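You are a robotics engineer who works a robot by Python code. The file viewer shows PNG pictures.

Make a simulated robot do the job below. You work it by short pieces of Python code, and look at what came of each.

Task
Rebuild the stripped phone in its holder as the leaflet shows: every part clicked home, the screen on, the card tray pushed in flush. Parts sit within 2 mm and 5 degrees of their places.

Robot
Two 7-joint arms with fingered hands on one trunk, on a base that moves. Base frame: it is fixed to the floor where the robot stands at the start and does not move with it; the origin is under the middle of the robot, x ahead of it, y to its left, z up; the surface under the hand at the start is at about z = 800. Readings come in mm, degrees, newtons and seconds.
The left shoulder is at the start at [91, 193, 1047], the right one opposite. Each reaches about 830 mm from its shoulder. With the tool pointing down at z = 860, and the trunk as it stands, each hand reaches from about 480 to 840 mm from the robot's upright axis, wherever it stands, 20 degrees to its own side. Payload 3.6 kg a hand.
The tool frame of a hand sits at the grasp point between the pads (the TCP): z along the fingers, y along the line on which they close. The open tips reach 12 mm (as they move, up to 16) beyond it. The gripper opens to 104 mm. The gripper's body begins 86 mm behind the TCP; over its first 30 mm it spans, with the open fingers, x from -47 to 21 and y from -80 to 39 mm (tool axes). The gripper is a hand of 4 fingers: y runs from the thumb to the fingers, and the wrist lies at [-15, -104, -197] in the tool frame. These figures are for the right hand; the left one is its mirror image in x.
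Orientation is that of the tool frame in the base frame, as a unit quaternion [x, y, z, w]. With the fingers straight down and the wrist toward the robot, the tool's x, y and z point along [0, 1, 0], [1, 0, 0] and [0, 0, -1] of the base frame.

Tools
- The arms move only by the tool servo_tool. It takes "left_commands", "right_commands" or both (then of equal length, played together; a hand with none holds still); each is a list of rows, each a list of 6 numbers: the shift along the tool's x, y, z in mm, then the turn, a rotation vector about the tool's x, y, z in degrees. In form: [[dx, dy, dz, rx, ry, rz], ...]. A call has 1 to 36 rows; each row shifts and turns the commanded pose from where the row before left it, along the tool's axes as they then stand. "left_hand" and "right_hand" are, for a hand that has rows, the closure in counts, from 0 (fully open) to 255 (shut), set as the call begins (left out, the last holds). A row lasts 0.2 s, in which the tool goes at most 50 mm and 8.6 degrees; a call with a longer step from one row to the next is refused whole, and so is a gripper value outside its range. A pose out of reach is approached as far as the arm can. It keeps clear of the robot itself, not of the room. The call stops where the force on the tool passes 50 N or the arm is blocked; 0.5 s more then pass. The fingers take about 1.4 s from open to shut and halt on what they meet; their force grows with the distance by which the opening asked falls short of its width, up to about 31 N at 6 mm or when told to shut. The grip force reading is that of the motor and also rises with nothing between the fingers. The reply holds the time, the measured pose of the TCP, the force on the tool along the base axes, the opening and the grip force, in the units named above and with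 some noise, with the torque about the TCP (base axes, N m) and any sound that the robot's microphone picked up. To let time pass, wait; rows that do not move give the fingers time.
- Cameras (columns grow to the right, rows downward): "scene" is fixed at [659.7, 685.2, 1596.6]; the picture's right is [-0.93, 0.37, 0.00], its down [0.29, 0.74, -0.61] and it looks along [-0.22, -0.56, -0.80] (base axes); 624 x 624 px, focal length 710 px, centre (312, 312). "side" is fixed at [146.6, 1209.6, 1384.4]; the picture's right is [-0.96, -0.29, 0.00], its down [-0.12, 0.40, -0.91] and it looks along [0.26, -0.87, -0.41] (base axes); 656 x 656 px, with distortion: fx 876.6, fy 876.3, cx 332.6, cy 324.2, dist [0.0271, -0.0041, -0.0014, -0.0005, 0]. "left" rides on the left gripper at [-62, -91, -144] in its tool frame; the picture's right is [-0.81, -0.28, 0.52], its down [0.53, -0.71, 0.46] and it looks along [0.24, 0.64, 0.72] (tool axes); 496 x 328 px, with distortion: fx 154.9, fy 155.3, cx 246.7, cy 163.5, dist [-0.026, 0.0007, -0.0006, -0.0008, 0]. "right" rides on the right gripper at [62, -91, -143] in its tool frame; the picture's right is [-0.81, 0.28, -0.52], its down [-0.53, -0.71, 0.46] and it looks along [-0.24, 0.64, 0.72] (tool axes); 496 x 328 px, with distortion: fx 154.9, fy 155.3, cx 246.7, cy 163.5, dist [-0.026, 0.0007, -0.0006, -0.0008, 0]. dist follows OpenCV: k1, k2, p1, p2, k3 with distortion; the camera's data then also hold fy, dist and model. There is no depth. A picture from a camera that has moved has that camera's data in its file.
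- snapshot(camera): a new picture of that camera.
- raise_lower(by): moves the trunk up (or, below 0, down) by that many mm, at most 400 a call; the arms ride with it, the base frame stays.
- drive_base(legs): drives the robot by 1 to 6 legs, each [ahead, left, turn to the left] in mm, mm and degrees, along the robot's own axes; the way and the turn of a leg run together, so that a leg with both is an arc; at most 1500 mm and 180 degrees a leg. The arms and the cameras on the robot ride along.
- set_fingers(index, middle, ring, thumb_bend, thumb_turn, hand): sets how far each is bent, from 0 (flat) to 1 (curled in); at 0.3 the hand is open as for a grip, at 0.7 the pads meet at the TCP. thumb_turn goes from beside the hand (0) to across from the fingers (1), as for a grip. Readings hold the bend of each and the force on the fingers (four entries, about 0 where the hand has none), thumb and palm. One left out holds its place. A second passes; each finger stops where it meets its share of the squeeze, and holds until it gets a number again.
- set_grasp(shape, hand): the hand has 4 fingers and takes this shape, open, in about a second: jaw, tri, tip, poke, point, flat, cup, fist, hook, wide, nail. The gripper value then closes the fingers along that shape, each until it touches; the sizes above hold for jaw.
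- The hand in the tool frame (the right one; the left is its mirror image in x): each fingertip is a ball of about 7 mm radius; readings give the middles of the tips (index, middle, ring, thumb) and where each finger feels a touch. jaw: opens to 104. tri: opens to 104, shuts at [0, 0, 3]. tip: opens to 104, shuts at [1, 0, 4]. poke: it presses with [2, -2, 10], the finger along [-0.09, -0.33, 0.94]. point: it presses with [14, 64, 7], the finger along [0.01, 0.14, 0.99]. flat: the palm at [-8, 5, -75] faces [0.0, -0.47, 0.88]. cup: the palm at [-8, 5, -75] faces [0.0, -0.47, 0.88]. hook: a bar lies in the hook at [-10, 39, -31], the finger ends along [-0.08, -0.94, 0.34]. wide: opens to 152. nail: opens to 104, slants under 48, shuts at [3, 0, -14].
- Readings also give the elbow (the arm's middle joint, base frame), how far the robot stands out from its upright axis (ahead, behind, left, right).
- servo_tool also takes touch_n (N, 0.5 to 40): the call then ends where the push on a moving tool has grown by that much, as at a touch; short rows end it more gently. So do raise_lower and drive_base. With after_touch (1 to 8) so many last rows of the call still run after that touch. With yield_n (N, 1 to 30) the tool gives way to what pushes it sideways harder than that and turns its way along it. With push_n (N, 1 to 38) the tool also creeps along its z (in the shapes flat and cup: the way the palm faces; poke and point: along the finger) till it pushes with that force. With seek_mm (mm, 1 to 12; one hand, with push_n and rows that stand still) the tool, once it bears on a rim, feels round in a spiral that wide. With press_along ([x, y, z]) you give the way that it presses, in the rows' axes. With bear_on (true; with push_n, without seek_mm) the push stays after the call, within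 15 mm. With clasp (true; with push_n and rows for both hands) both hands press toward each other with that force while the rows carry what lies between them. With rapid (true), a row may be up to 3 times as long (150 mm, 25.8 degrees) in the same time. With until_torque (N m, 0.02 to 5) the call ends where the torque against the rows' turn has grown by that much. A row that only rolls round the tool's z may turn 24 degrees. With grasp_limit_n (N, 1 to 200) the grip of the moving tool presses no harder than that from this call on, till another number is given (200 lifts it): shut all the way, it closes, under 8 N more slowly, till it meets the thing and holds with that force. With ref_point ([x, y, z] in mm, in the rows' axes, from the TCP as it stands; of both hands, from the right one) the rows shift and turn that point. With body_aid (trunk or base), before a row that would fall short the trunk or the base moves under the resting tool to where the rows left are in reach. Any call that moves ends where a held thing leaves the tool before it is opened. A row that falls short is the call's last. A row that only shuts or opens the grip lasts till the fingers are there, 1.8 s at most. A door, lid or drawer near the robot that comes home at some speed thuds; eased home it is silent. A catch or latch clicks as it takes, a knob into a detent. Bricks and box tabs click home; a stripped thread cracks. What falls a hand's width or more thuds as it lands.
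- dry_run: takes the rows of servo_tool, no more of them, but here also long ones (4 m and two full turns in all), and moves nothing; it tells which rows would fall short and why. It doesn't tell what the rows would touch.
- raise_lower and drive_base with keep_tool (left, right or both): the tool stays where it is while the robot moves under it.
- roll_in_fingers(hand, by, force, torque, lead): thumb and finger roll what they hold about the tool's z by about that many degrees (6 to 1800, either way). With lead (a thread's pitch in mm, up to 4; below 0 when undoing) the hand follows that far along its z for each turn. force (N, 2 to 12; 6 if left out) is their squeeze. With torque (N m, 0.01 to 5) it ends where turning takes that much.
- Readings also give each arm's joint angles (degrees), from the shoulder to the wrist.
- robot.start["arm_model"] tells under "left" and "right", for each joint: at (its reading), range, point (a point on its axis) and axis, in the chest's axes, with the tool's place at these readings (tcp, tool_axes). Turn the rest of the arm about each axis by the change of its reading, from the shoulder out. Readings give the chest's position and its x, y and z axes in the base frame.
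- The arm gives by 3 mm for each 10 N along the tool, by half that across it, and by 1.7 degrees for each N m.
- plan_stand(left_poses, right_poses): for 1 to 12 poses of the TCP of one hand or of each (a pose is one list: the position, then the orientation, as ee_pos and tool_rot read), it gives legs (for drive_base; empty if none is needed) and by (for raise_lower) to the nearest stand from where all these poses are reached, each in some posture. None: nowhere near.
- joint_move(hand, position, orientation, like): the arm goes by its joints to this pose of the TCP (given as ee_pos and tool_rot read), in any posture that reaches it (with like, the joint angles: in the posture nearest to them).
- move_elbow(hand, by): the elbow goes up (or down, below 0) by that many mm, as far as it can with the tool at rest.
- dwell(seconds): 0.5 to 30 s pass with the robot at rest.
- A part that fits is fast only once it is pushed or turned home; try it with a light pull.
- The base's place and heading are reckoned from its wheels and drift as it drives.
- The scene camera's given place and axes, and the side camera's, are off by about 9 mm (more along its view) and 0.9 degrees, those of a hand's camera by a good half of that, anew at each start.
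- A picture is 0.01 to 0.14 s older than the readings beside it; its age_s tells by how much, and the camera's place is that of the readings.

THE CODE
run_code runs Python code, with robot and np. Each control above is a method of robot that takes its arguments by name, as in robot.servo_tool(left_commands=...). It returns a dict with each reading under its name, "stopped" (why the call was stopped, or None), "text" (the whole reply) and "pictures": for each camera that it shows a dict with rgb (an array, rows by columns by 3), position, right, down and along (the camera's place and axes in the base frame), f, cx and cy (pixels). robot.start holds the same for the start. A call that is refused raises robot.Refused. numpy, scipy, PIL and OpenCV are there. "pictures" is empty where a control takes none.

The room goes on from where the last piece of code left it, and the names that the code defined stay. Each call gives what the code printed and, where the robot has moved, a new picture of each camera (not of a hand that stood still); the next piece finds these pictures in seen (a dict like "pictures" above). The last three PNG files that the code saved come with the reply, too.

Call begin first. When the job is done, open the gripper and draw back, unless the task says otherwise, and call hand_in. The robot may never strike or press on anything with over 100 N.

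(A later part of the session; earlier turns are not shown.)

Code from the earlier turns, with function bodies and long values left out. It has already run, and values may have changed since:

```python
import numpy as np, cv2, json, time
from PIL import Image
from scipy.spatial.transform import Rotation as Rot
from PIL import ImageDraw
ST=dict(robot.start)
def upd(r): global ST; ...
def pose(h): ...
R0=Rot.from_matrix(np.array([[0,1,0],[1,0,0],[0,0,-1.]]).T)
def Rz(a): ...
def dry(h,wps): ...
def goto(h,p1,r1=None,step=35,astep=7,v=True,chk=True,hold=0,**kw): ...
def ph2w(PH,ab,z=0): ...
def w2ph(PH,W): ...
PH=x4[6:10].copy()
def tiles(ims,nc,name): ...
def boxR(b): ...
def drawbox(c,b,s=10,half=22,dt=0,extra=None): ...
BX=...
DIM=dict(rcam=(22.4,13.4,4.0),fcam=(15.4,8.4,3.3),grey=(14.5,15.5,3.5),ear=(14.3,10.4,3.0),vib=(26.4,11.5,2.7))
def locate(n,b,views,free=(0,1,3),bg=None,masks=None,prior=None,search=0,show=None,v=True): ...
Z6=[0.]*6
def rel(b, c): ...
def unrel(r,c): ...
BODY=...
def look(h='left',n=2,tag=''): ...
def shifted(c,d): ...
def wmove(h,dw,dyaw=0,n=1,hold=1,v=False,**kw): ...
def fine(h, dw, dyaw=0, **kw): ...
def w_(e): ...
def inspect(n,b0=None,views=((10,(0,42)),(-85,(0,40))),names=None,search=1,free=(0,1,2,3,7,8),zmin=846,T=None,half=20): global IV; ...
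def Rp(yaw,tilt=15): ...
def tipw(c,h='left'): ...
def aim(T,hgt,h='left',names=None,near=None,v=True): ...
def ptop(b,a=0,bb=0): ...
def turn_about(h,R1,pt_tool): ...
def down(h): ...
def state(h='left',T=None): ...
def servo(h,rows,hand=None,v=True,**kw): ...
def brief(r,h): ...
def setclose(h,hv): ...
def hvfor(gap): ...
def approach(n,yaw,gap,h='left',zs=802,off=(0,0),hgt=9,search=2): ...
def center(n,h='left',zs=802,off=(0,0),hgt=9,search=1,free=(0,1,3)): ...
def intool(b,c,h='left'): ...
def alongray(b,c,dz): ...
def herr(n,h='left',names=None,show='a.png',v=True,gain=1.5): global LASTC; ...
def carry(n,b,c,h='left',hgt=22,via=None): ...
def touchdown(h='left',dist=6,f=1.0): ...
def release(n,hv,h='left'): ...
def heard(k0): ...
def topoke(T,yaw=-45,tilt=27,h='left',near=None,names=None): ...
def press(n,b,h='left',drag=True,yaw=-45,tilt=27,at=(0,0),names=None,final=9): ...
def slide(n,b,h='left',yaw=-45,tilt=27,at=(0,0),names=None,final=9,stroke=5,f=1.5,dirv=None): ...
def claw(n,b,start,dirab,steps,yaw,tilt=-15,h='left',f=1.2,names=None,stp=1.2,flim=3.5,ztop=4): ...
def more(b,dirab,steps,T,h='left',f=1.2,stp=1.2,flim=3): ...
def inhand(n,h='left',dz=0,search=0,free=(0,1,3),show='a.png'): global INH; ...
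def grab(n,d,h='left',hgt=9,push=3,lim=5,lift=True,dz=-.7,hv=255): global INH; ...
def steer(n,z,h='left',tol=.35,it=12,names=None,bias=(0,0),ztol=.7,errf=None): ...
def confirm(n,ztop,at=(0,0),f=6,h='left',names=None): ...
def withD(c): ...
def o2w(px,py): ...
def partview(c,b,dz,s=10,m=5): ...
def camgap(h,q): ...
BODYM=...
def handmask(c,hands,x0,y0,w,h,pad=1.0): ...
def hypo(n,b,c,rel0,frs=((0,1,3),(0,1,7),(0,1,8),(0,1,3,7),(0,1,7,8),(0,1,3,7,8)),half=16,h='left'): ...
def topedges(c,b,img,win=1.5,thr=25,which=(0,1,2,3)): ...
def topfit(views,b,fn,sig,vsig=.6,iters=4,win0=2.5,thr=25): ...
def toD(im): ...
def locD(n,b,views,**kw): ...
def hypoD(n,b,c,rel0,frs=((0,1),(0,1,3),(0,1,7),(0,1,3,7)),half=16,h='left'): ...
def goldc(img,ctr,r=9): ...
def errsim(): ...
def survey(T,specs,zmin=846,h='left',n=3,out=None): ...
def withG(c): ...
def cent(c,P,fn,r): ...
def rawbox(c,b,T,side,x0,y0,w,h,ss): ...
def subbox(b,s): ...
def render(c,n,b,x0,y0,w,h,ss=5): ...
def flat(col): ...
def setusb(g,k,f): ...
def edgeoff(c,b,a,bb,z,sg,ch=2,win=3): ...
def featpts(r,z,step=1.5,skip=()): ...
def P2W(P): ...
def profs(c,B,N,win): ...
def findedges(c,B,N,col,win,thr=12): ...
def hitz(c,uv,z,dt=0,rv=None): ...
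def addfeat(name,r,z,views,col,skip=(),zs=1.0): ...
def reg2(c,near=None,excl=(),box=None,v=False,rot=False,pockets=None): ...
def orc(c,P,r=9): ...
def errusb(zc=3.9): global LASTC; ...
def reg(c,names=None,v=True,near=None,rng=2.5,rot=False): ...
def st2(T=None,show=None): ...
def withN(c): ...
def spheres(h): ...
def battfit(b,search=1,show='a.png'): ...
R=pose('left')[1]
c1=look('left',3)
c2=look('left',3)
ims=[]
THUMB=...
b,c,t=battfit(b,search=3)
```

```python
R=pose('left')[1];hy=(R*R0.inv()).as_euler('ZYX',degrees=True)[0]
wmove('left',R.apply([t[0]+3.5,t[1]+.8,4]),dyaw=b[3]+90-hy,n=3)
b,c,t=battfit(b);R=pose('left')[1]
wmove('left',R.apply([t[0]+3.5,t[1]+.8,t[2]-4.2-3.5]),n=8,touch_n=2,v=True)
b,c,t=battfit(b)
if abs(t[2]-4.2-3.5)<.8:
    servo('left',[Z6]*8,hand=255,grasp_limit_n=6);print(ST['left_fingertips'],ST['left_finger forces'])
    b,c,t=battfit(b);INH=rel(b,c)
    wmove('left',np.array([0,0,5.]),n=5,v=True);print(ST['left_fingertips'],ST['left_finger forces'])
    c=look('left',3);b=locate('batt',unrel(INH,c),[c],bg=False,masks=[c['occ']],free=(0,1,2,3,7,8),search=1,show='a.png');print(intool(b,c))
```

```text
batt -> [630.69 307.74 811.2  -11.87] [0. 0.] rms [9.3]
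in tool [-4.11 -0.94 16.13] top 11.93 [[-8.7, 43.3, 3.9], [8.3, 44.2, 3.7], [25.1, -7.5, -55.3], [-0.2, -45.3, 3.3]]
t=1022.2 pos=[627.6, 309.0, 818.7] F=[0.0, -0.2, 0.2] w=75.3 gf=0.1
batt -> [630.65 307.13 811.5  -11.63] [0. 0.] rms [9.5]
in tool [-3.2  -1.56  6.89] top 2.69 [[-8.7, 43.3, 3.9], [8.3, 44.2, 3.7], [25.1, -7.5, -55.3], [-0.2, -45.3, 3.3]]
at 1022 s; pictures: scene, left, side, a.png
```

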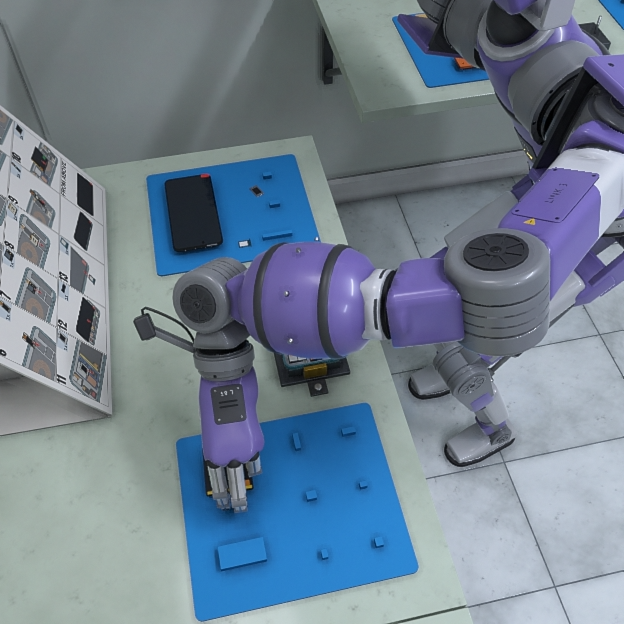

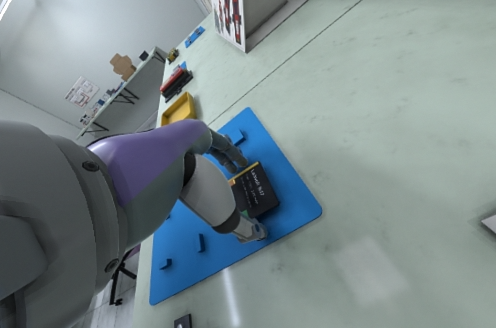

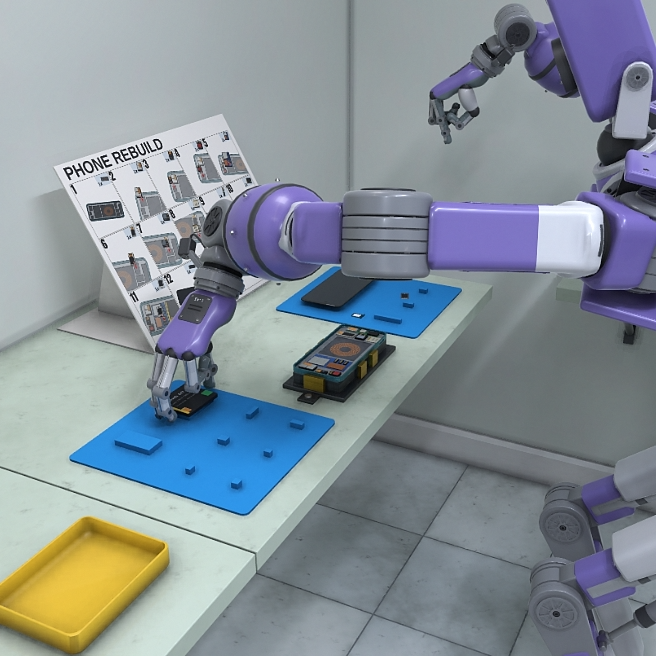

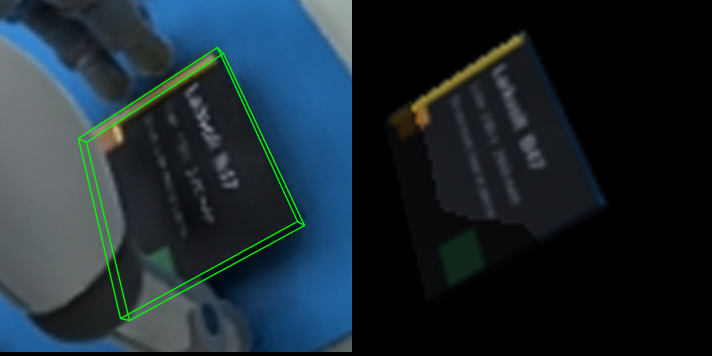

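```python
servo('left',[Z6]*8,hand=255,grasp_limit_n=6);print(ST['left_fingertips'],ST['left_finger forces'])
b,c,t=battfit(b);INH=rel(b,c)
wmove('left',np.array([0,0,5.]),n=5,v=True);print(ST['left_fingertips'],ST['left_finger forces'])
c=look('left',3);b=locate('batt',unrel(INH,c),[c],bg=False,masks=[c['occ']],free=(0,1,2,3,7,8),search=1,show='a.png');print(intool(b,c))
```

```text
t=1024.7 pos=[627.6, 308.9, 818.7] F=[0.9, -0.2, 0.9] w=57.2 gf=5.9 meanF=[0.08, 0.13, 0.2] | left_touch: [[-8.0, 30.4, 4.1], [8.5, 29.3, 3.9], None, [0.0, -31.7, 2.9]]
[[-7.9, 34.7, 3.4], [9.2, 35.5, 3.6], [24.4, -4.6, -65.1], [-0.5, -37.5, 2.9]] [2.8, 2.9, 0.0, 0.1, 5.7, 0.0]
batt -> [630.29 306.8  810.99 -11.59] [0. 0.] rms [8.4]
in tool [-2.93 -1.81  7.39] top 3.19 [[-7.9, 34.7, 3.4], [9.2, 35.5, 3.6], [24.4, -4.6, -65.1], [-0.5, -37.5, 2.9]]
t=1026.1 pos=[627.9, 309.5, 824.9] F=[0.3, 0.1, -0.2] w=57.2 gf=6.2 | left_touch: [[-8.1, 30.1, 4.4], [8.9, 29.6, 4.6], None, [0.0, -31.8, 3.1]]
[[-7.9, 34.7, 3.4], [9.2, 35.5, 3.6], [24.4, -4.6, -65.1], [-0.5, -37.5, 2.9]] [2.8, 3.1, 0.0, 0.1, 5.8, 0.1]
batt -> [630.64 307.52 816.05 -11.46] [2.2  0.25] rms [8.3]
[-2.63 -1.49  7.78]
at 1026 s; pictures: scene, left, side, a.png
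```

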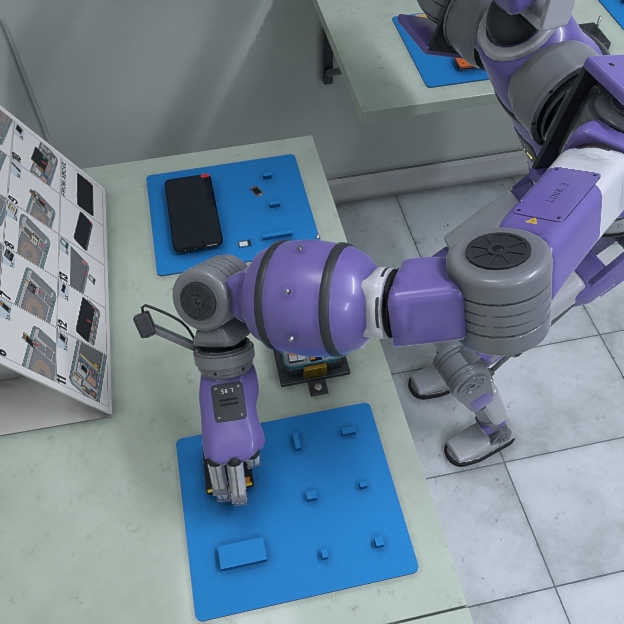

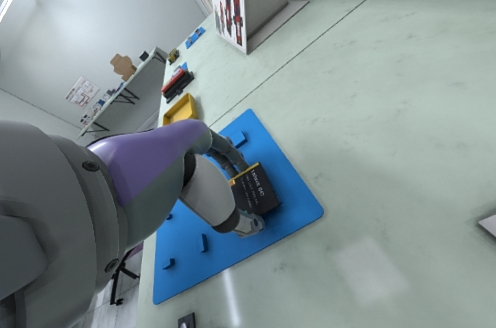

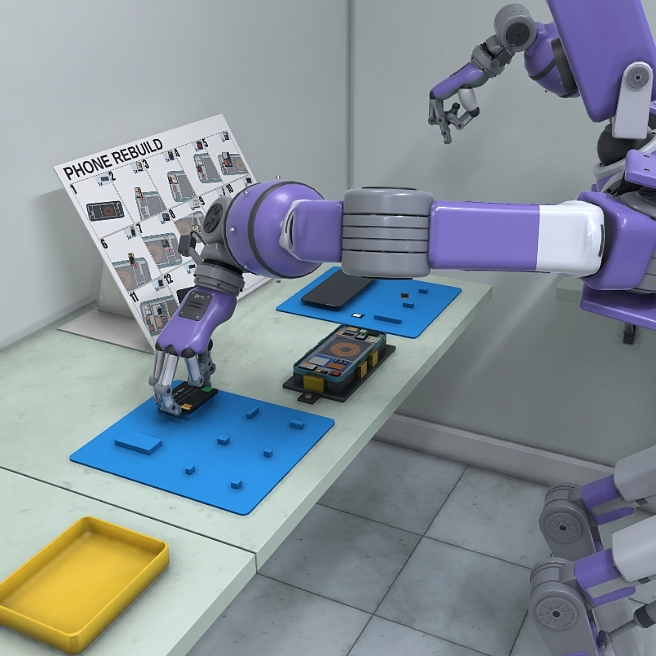

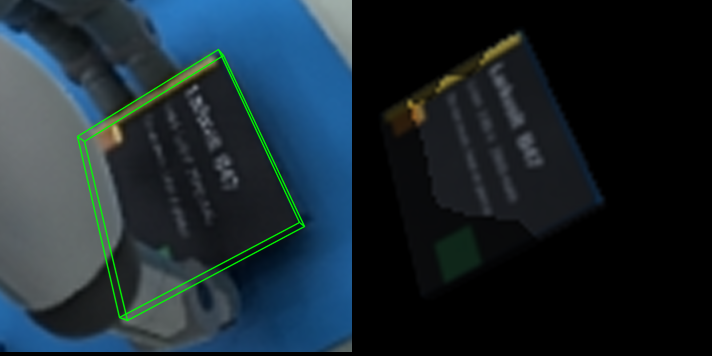

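```python
def bfit6(show='a.png',n=3,search=0):
    global INH
    c=look('left',n);b=locate('batt',unrel(INH,c),[c],bg=False,masks=[c['occ']],free=(0,1,2,3,7,8),search=search,show=show,prior=[3,3,1.5,3,4,3]);INH=rel(b,c)
    Rr=(pose('left')[1]*R0.inv()).inv()*boxR(b);print('   in tool',intool(b,c),Rr.as_euler('ZYX',degrees=True),ST['left_finger forces']);return b,c
INH=rel(b,c)
upd(robot.dwell(seconds=4));b,c=bfit6()
wmove('left',np.array([0,0,25.]),n=8,v=True);b,c=bfit6()
upd(robot.dwell(seconds=3));b,c=bfit6();print(ST['left_touch'])
```

```text
batt -> [630.64 307.45 816.21 -12.09] [ 0.75 -0.61] rms [8.7]
   in tool [-2.62 -1.47  7.52] [-90.27   0.87  -0.51] [2.7, 2.8, 0.0, 0.0, 5.5, 0.0]
t=1032.1 pos=[627.4, 310.6, 848.5] F=[-0.1, 0.6, -0.4] w=58.2 gf=5.7 | left_touch: [[-9.1, 29.8, 4.3], [9.6, 30.5, 3.9], None, [-0.1, -32.1, 2.5]]
batt -> [630.59 308.12 841.56 -11.32] [ 2.11 -0.07] rms [9.2]
   in tool [-2.77 -2.11  6.98] [-89.49   2.23   0.03] [2.8, 2.7, 0.0, 0.0, 5.4, 0.1]
batt -> [630.71 307.61 841.61 -12.24] [ 1.32 -0.19] rms [9.3]
   in tool [-2.73 -2.33  6.8 ] [-90.42   1.45  -0.09] [2.6, 2.6, 0.0, 0.0, 5.1, 0.1]
[[-9.3, 30.2, 4.9], [8.4, 31.0, 4.2], None, [0.9, -32.1, 4.2]]
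at 1035 s; pictures: scene, left, side, a.png
```

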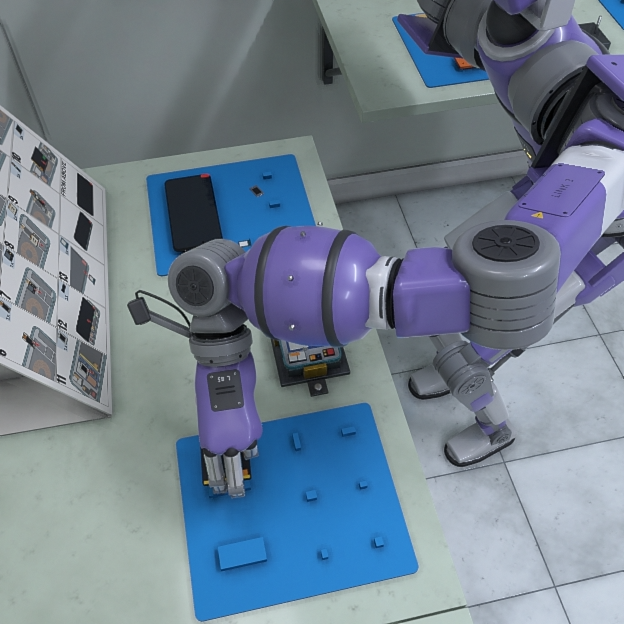

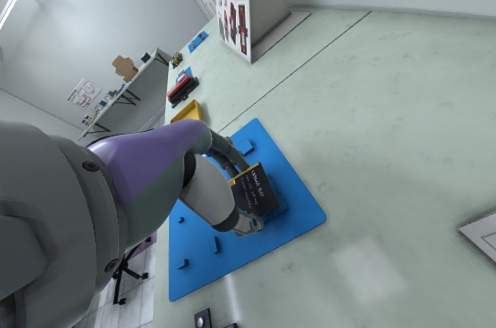

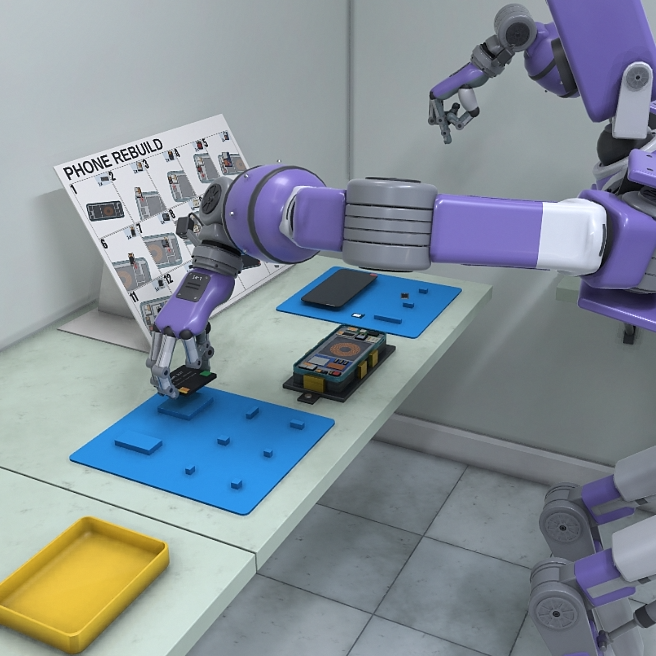

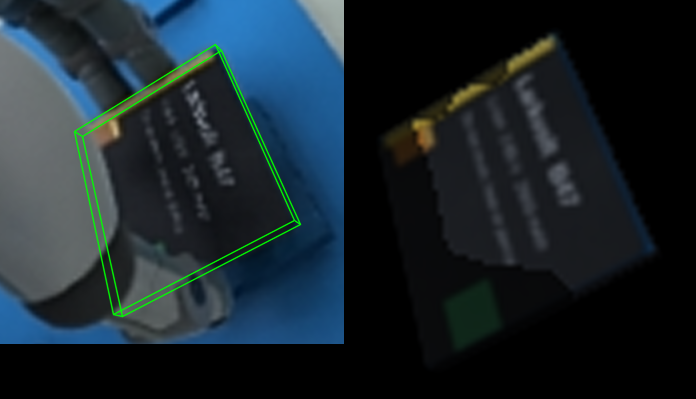

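```python
p=pose('left')[0];goto('left',[p[0],p[1],872],v=False,step=10)
def toolto(b,c,Rt,pt_local,target,h='left'):
    # tool pose that gives the held box the orientation Rt with its local point at target
    p,R=pose(h);D=Rt*boxR(b).inv();P=b[:3]+boxR(b).apply(pt_local);return np.array(target)+D.apply(c['tcp']-P),D*R
b,c=bfit6()
Rt=Rot.from_euler('ZYX',[PH[3],16.5,0],degrees=True);FE_=np.array([27.75,0,0])
p1,R1=toolto(b,c,Rt,FE_,[590,170,850]);print(p1,(R1*R0.inv()).as_euler('ZYX',degrees=True))
p2,_=toolto(b,c,Rt,FE_,ph2w(PH,[26,0],-1.4));print(dry('left',[(p1,R1),(p2+[0,0,30],R1),(p2,R1)])['text'][:200])
goto('left',p1,R1,step=15,astep=3,v=False,hold=2)
b,c=bfit6(n=5)
b2=locate('batt',b,[c],bg=True,masks=[c['occ']],free=(0,1,2,3,7,8),show='b.png',prior=[3,3,1.5,3,4,3]);print(b2-b)
tiles([drawbox(c,b2,9,50)],1,'c.png')
```

```text
batt -> [630.36 306.13 865.8  -11.42] [ 0.76 -1.04] rms [9.5]
   in tool [-3.49 -2.5   6.11] [-89.6    0.89  -0.94] [3.0, 2.6, 0.0, 0.0, 5.6, 0.0]
[562.43 176.83 864.74] [80.34 -0.79 15.62]
every row is in reach
left fingertips at the last pose, as now bent (base frame): [[479.0, 166.0, 833.0], [462.0, 168.0, 838.0], [458.0, 127.0, 908.0], [458.0, 95.0, 836.0]]
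batt -> [564.31 174.44 859.35  -8.45] [16.49 -0.27] rms [11.9]
   in tool [-4.19 -3.48  4.77] [-89.34   0.74  -1.28] [3.1, 2.7, 0.0, 0.1, 5.7, 0.0]
batt -> [561.28 178.53 854.68  -9.5 ] [15.58  3.06] rms [9.1]
[-3.03  4.09 -4.67 -1.05  0.    0.    0.   -0.9   3.33]
at 1039 s; pictures: scene, left, side, a.png, b.png, c.png
```

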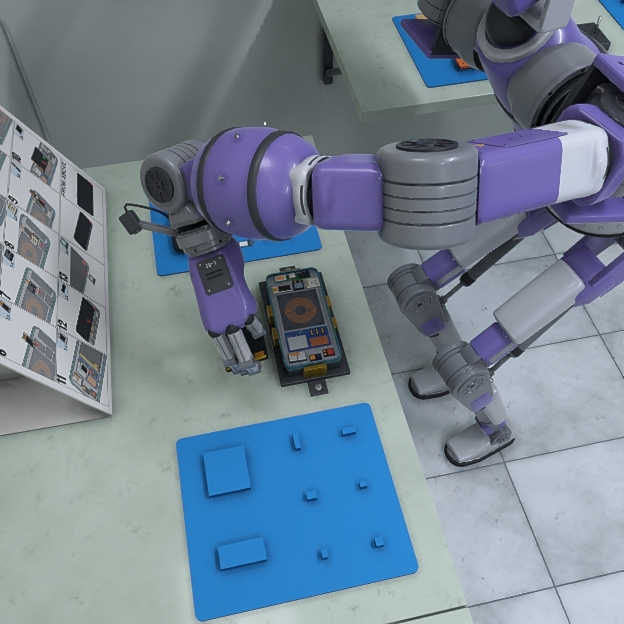

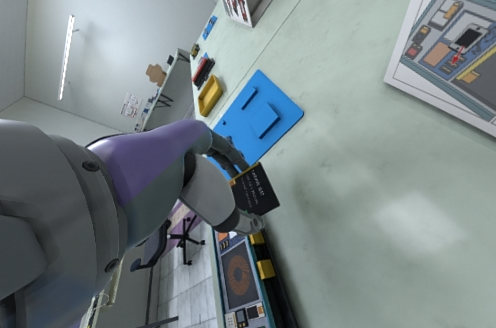

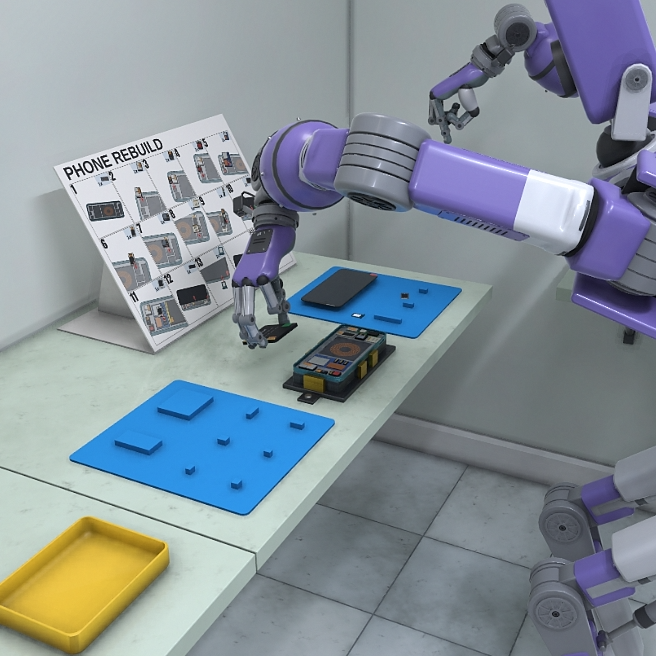

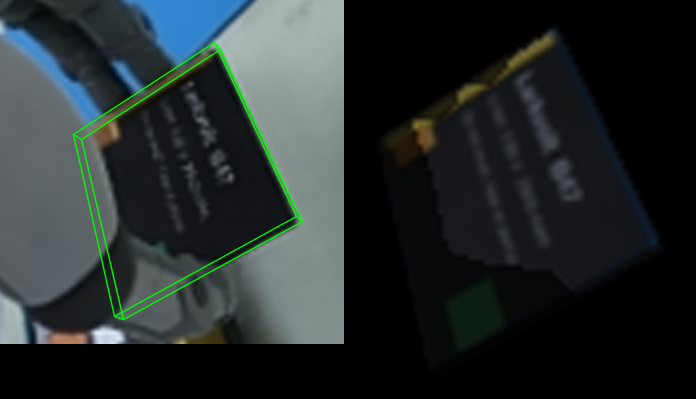

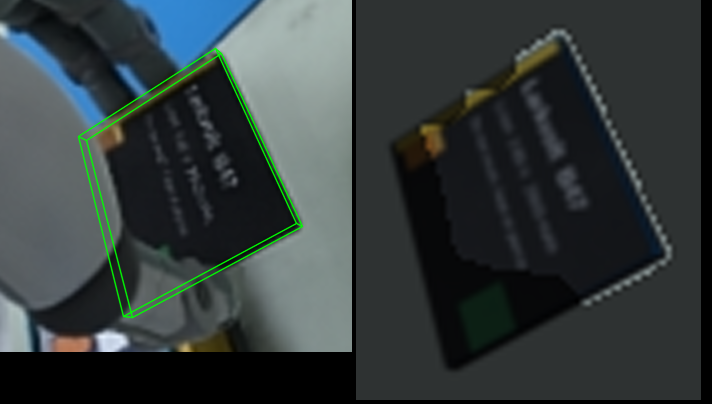

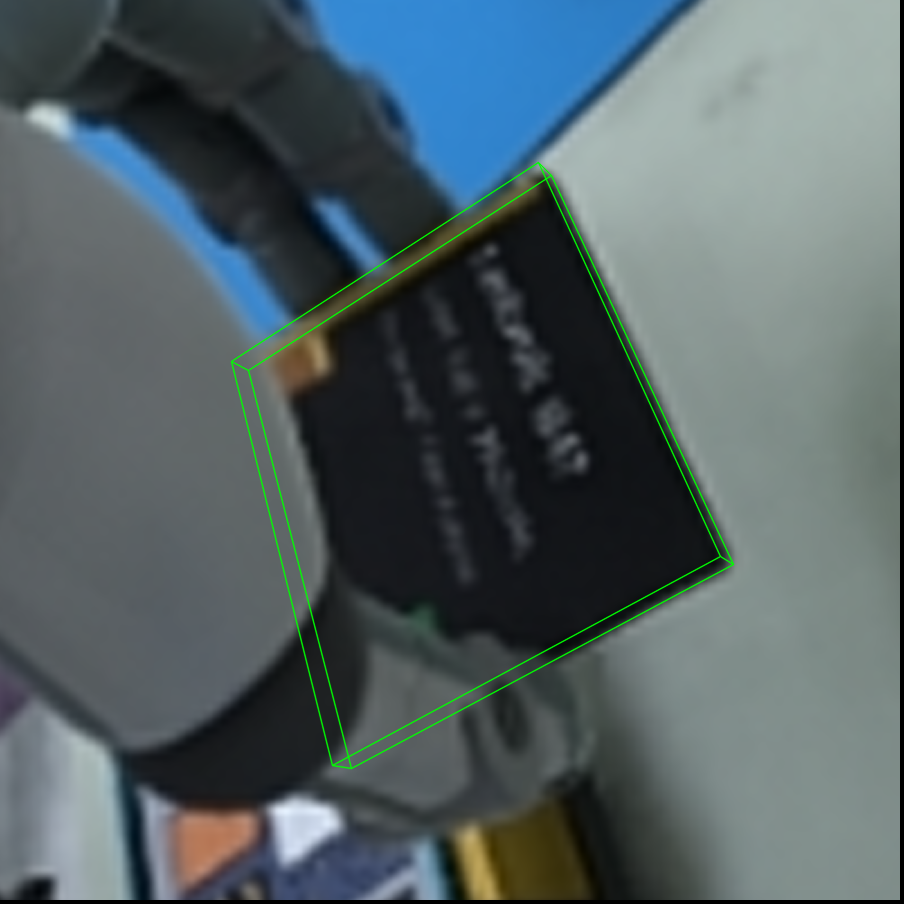

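```python
def fromtool(c,t,eul,dim,h='left'):
    R=pose(h)[1];Rb=(R*R0.inv())*Rot.from_euler('ZYX',eul,degrees=True);e=Rb.as_euler('ZYX',degrees=True);return np.r_[c['tcp']+R.apply(t),e[0],dim,e[1],e[2]]
def totool(b,c,h='left'): return intool(b,c,h),((pose(h)[1]*R0.inv()).inv()*boxR(b)).as_euler('ZYX',degrees=True)
def fitin(n,c,t,eul,free=(0,1,3),bg=False,show=None,h='left'):
    # fit in a frame where the tool points straight down, so that depth and tilt stay fixed in the hand
    R=pose(h)[1];D=R0*R.inv();cc=dict(c);cc['position']=c['tcp']+D.apply(c['position']-c['tcp'])
    for k in('right','down','along'): cc[k]=D.apply(c[k])
    occ=[(c['tcp']+D.apply(a-c['tcp']),r) for a,r in c['occ']]
    b=np.r_[c['tcp']+R0.apply(t),eul[0],DIM[n],eul[1],eul[2]]
    b=locate(n,b,[cc],bg=bg,masks=[occ],free=free,show=show,search=1,v=True)
    return R0.inv().apply(b[:3]-c['tcp']),np.array([b[3],b[7],b[8]])
for bg in (False,True):
    for fr in [(0,1,3),(0,1,3,7),(0,1,3,7,8)]:
        print(bg,fr,fitin('batt',c,[-2.9,-1.8,7.4],[-90,1.3,0],fr,bg))
```

```text
batt -> [560.56 175.1  857.73 -89.59] [1.3 0. ] rms [8.6]
False (0, 1, 3) (array([-3.14, -1.61,  7.4 ]), array([-89.59,   1.3 ,   0.  ]))
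batt -> [560.48 175.01 857.73 -89.7 ] [0.61 0.  ] rms [8.7]
False (0, 1, 3, 7) (array([-3.23, -1.68,  7.4 ]), array([-89.7 ,   0.61,   0.  ]))
batt -> [560.48 175.02 857.73 -89.71] [0.6  0.01] rms [8.7]
False (0, 1, 3, 7, 8) (array([-3.23, -1.68,  7.4 ]), array([-89.71,   0.6 ,   0.01]))
batt -> [560.41 175.67 857.73 -89.74] [1.3 0. ] rms [9.5]
True (0, 1, 3) (array([-2.58, -1.75,  7.4 ]), array([-89.74,   1.3 ,   0.  ]))
batt -> [560.25 175.51 857.73 -89.83] [-0.01  0.  ] rms [9.4]
True (0, 1, 3, 7) (array([-2.73, -1.91,  7.4 ]), array([-89.83,  -0.01,   0.  ]))
batt -> [560.28 175.49 857.73 -89.89] [-0.23  0.37] rms [9.7]
True (0, 1, 3, 7, 8) (array([-2.75, -1.89,  7.4 ]), array([-89.89,  -0.23,   0.37]))
at 1039 s; pictures: none, as the robot has not moved
```

```python
BT=(np.array([-2.9,-1.75,7.4]),np.array([-89.75,.7,0]))
b=fromtool(c,*BT,DIM['batt']);INH=rel(b,c)
def berr(show=True,v=True,upd_=True):
    global INH,LASTC
    c0=look('left',3)
    if upd_:
        t,eu=fitin('batt',c0,BT[0],BT[1],(0,1,3,7),False);t=t+[.3,-.07,0];INH=rel(fromtool(c0,t,eu,DIM['batt']),c0)
    c=reg2(c0,near=np.array([20,0]),box=unrel(INH,c0),rot=True,v=v);LASTC=c;b=unrel(INH,c)
    P=w2ph(PH,b[:3]+boxR(b).apply([[27.75,30.7,0],[27.75,-30.7,0],[27.75,0,0]]))
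    if v: print('far corners',P[0].round(2),P[1].round(2),'mid',P[2].round(2),'ypr',round(b[3]-PH[3],2),b[7:].round(1),'F',w2ph(PH,np.array(ST['left_wrist_force'])+PH[:3]),ST['left_finger forces'])
    if show:
        cc=dict(c);cc['rgb']=np.clip(c['rgbf']*1.6,0,255).astype(np.uint8);pk=np.r_[ph2w(PH,[0,0],0),PH[3],56.3,62.2,.01,0,0]
        tiles([drawbox(cc,b,8,58,extra=[pk]),drawbox(cc,b*[1,1,1,1,1e-3,1e-3,1e-3,1,1],8,58)],2,'a.png')
    return P,b,c
p1,R1=toolto(b,c,Rt,FE_,ph2w(PH,[26.2,0],7))
goto('left',p1+[0,0,22],R1,step=15,astep=3,v=False);goto('left',p1,R1,step=6,v=False,hold=2)
P,b,c=berr()
```

```text
batt -> [466.08 127.98 840.13 -90.05] [0.03 0.  ] rms [6.4]
reg2 n 182 of 204 shift [ 0.08  0.86 -0.36] med 0.08
far corners [27.18 32.01  5.71] [ 26.85 -29.38   6.01] mid [27.02  1.32  5.86] ypr -0.38 [15.7 -0.3] F [ 0.17  0.23 -0.4 ] [3.1, 2.6, 0.0, 0.0, 5.5, 0.0]
at 1042 s; pictures: scene, left, side, a.png
```

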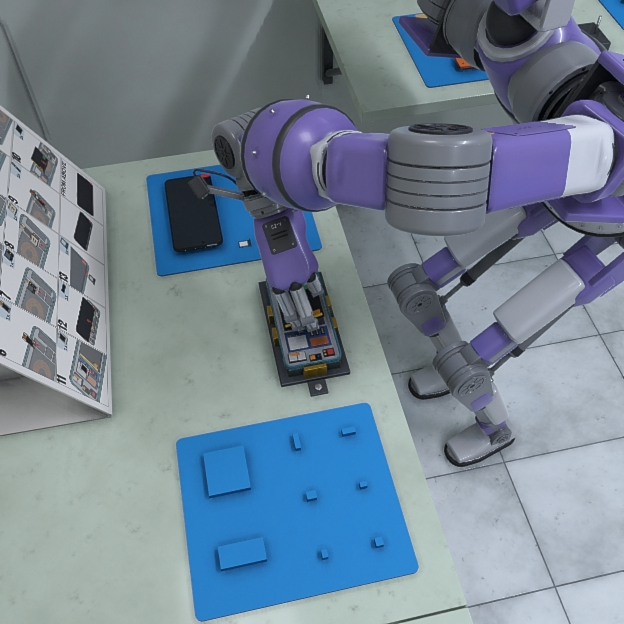

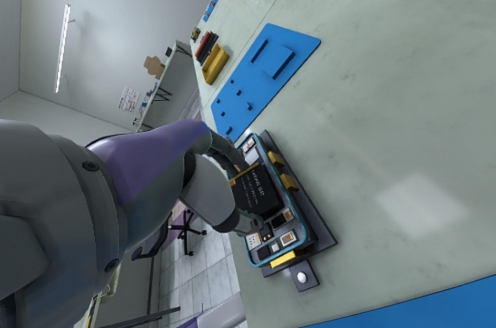

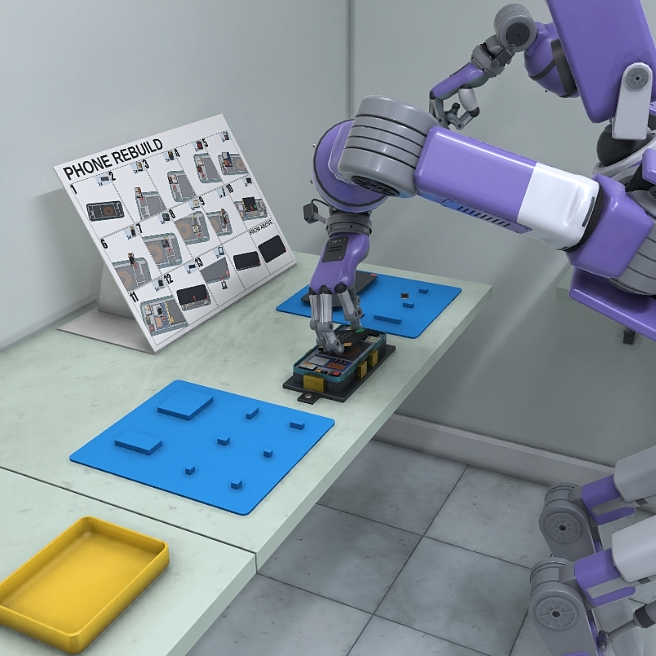

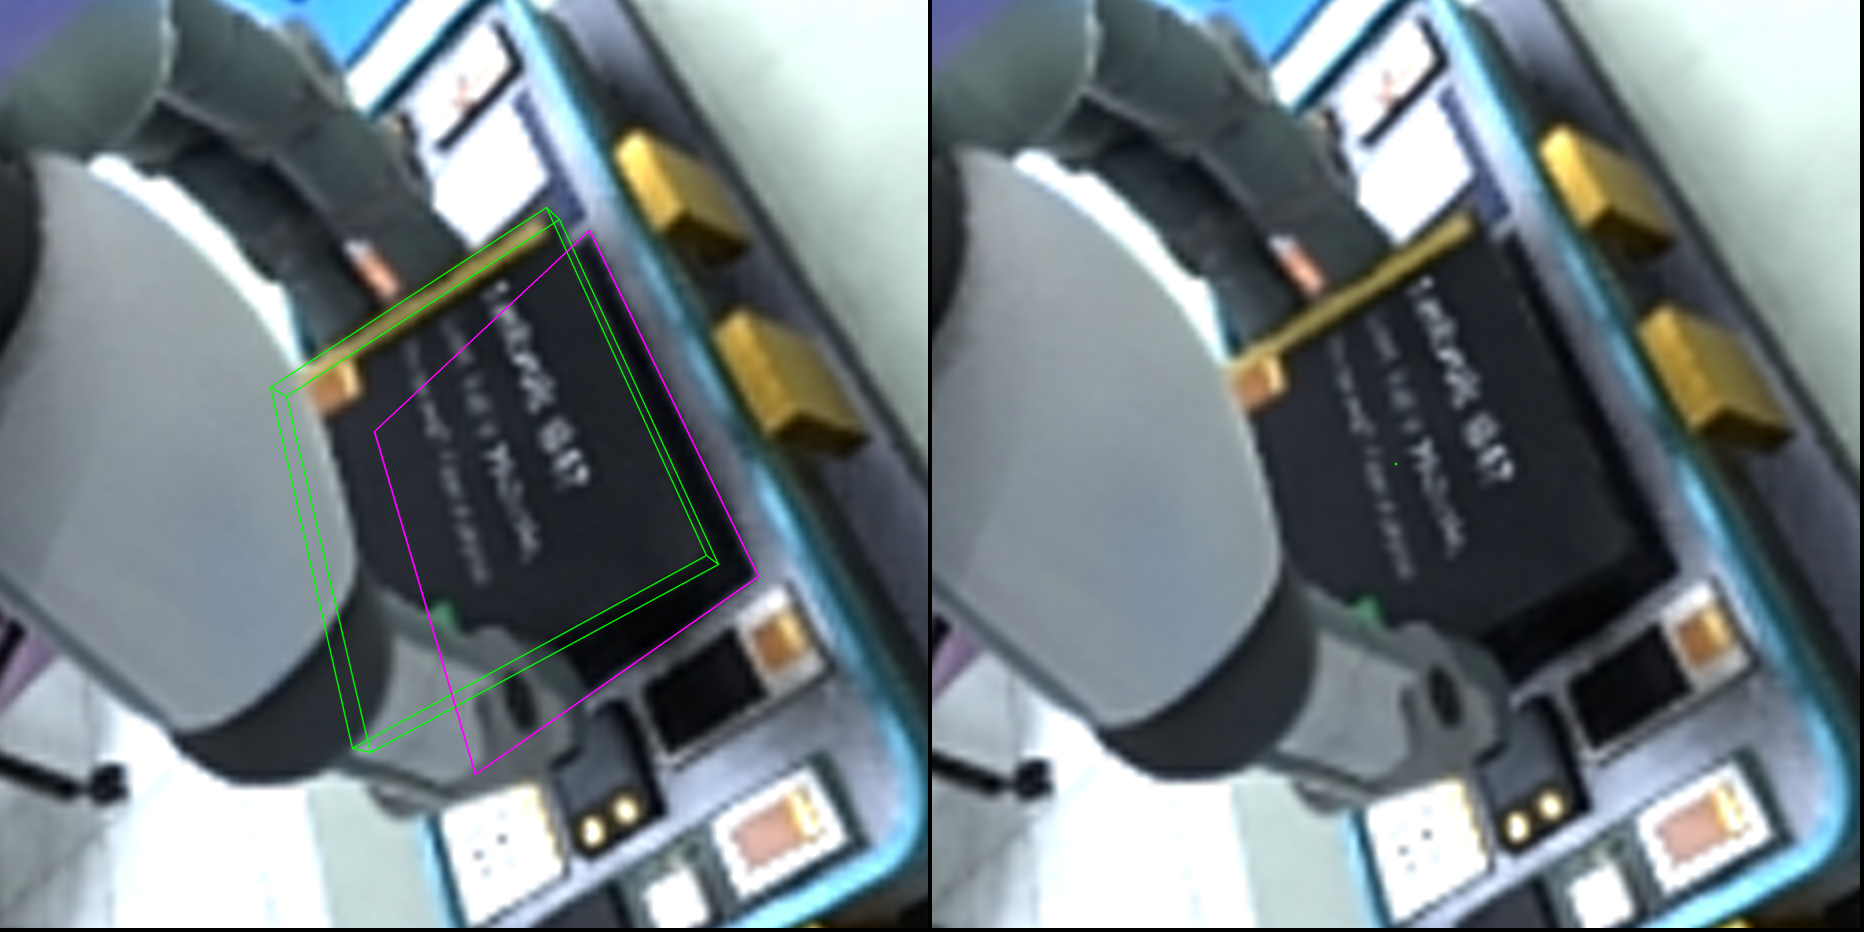

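```python
def bsteer(tg,tol=.25,it=8):
    cmd=np.zeros(3);off=[]
    for i in range(it+1):
        P,b,c=berr(show=False,v=False);e=P[2]-tg;ey=b[3]-PH[3];print('  e',e.round(2),round(ey,2))
        if (abs(e[1])<tol+.02*i and abs(e[0])<.7 and abs(e[2])<.8) or i==it: break
        off.append(e-cmd);d=-np.mean(off[-5:],0)-cmd;dy=-ey if abs(ey)>.3 and i==0 else 0
        lever=ph2w(PH,P[2,:2],P[2,2])-c['tcp'];fine('left',w_(d)-(Rz(dy).apply(lever)-lever),dy);cmd+=d
        if np.linalg.norm(d)>3.5: off=[]
bsteer(np.array([26.4,0,1.6]))
touchdown('left',4.2,1.0)
P,b,c=berr()
```

```text
Traceback (most recent call last):
  File "code24", line 4, in cal
    def cal(c): return corr(mix(c,.4,.15),HE[c['cam']])
                            ~~~^^^^^^^^^^
  File "code23", line 3, in mix
    d=fromtcp(c);e=dict(c);e['position']=d['position']*(1-l)+c['position']*l
  File "code22", line 3, in fromtcp
    d=camat(c['cam'],c['tp'],c['tr'].as_matrix());e=dict(c)
  File "code7", line 9, in camat
    c=dict(P[h]);c['position']=p+R@CAMT[h][0];M=R@CAMT[h][1];c['right'],c['down'],c['along']=M.T;return c
           ~^^^
IndexError: only integers, slices (`:`), ellipsis (`...`), numpy.newaxis (`None`) and integer or boolean arrays are valid indices
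at 1042 s; pictures: none, as the robot has not moved
```

```python
P=robot.start['pictures']
bsteer(np.array([26.4,0,1.6]))
touchdown('left',4.2,1.0)
PC,b,c=berr()
```

```text
batt -> [466.09 127.98 840.13 -90.04] [0.09 0.  ] rms [6.8]
  e [0.55 1.35 4.17] -0.38
batt -> [465.59 125.09 836.51 -90.14] [-0.05  0.  ] rms [7.0]
  e [ 0.09 -0.54  1.01] -0.01
batt -> [465.89 127.1  836.51 -90.09] [-0.16  0.  ] rms [6.4]
  e [0.6  0.41 0.7 ] 0.04
batt -> [465.09 125.27 835.07 -90.02] [-0.08  0.  ] rms [6.3]
  e [ 0.26 -0.52  0.24] 0.06
batt -> [464.82 126.56 835.82 -89.85] [-0.24  0.  ] rms [6.7]
  e [-0.34  0.28  0.21] 0.39
t=1046.7 pos=[465.5, 130.4, 844.1] F=[-0.5, -0.1, 1.2] w=56.6 gf=6.2 STOP: stopped in row 4 (left hand): the force on the tool changed by as much as was asked; the commanded pose now li | left_touch: [[-10.4, 30.7, 5.0], [9.2, 29.4, 3.6], None, [0.3, -32.2, 2.5]]
idx [-9.3 34.9  3.8] th [ -0.8 -38.    2.7] ff [3.6, 3.0, 0.1, 0.1, 5.7, 0.0]
batt -> [464.61 127.14 835.76 -90.36] [-1.82  0.  ] rms [6.8]
reg2 n 146 of 180 shift [0.17 1.25 0.14] med 0.07
far corners [25.97 30.78  2.47] [ 25.88 -30.62   2.72] mid [25.92  0.08  2.59] ypr -0.14 [13.8 -0.2] F [-0.48 -0.18  1.2 ] [3.6, 3.0, 0.1, 0.1, 5.7, 0.0]
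at 1047 s; pictures: scene, left, side, a.png
```

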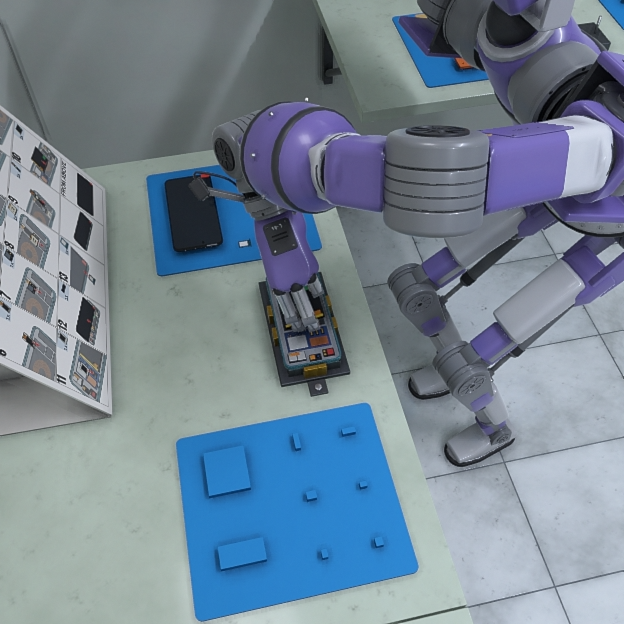

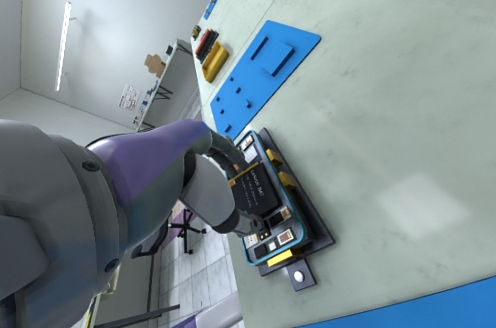

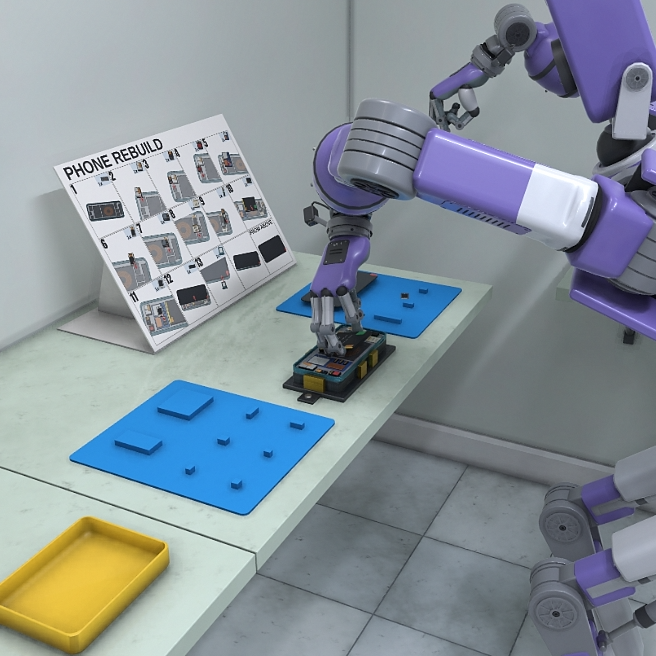

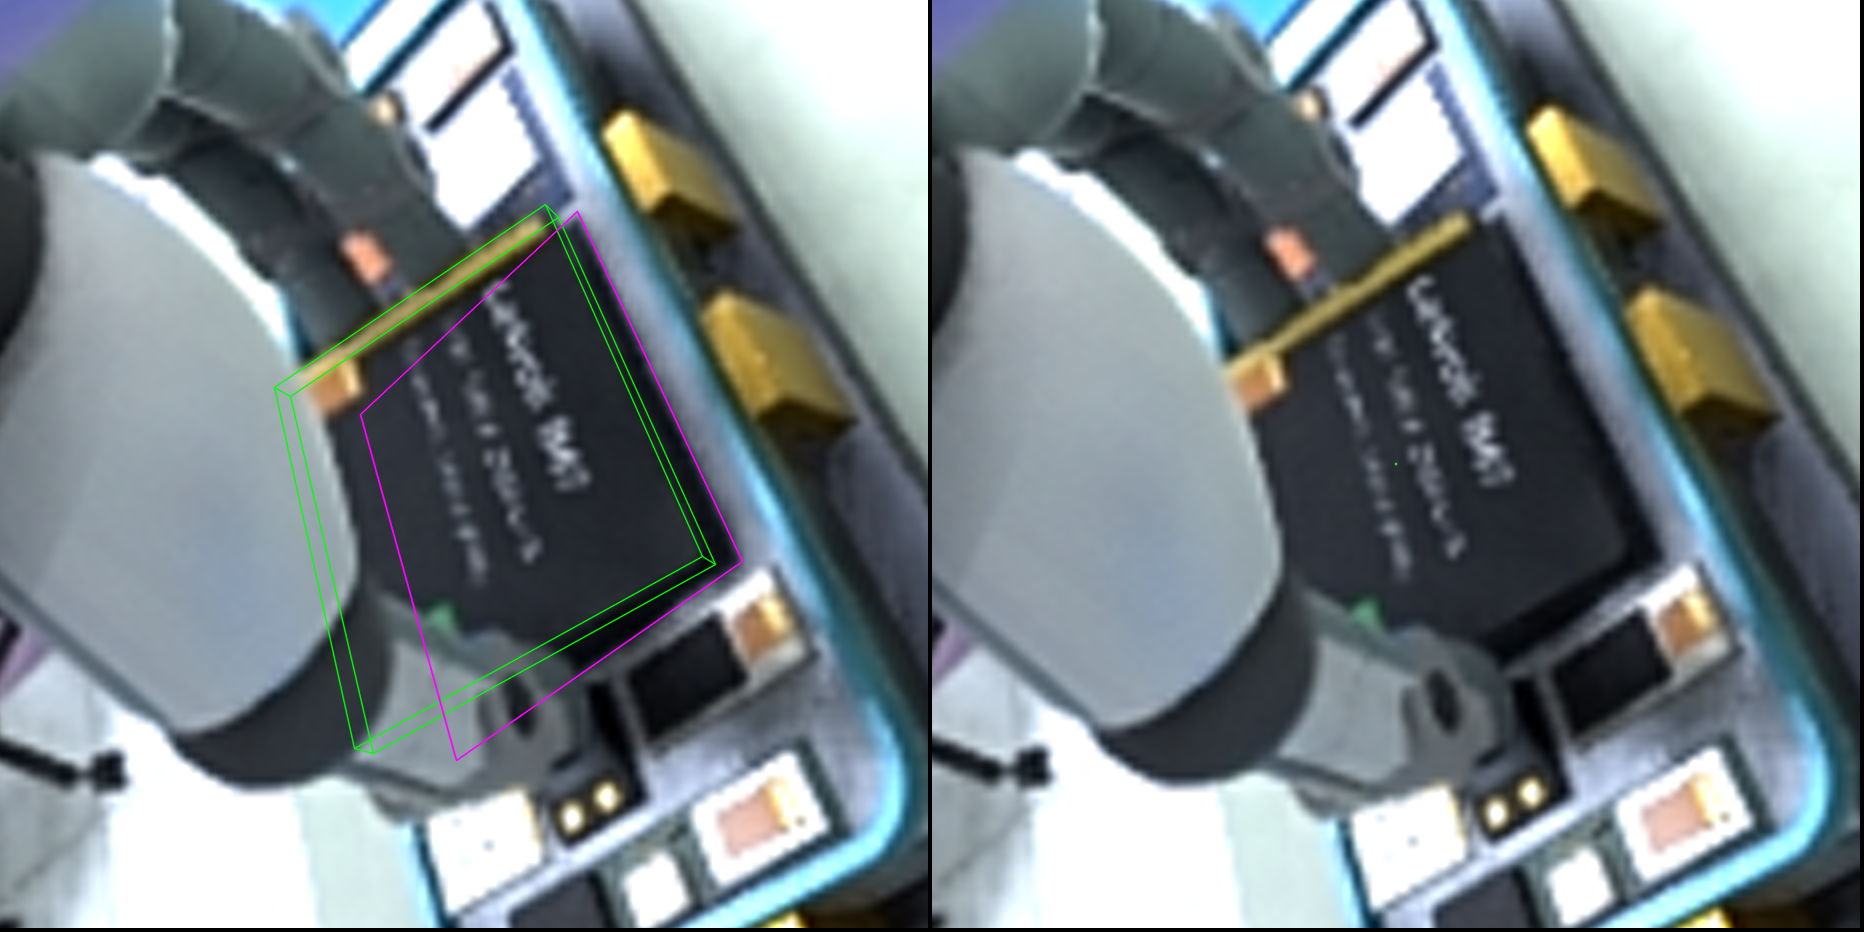

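```python
wmove('left',np.array([0,0,3.]),n=2)
PC,b,c=berr(show=False)
Rt=Rot.from_euler('ZYX',[PH[3],17,4.0],degrees=True);CN=np.array([27.75,-30.7,0])
p1,R1=toolto(b,c,Rt,CN,ph2w(PH,[26.2,-29.2],1.8));p1=p1+(pose('left')[0]-c['tcp'])
goto('left',p1,R1,step=3,astep=1.5,v=False,hold=2)
PC,b,c=berr()
```

```text
batt -> [464.97 127.22 838.39 -90.41] [-1.59  0.  ] rms [6.2]
reg2 n 188 of 212 shift [-0.24  0.81  0.24] med 0.11
far corners [25.72 30.73  5.37] [ 25.56 -30.67   5.78] mid [25.64  0.03  5.58] ypr -0.25 [14.1 -0.4] F [ 0.76  0.32 -0.6 ] [3.0, 2.8, 0.0, 0.0, 5.7, 0.0]
batt -> [467.05 127.94 838.62 -89.34] [-1.2  0. ] rms [6.5]
reg2 n 117 of 165 shift [-0.3   1.23 -0.29] med 0.07
far corners [26.77 33.44  5.68] [ 26.85 -27.78   0.97] mid [26.81  2.83  3.33] ypr 1.49 [17.8  4.6] F [ 0.24 -0.26 -0.2 ] [2.7, 2.8, 0.0, 0.0, 5.4, 0.0]
at 1049 s; pictures: scene, left, side, a.png
```

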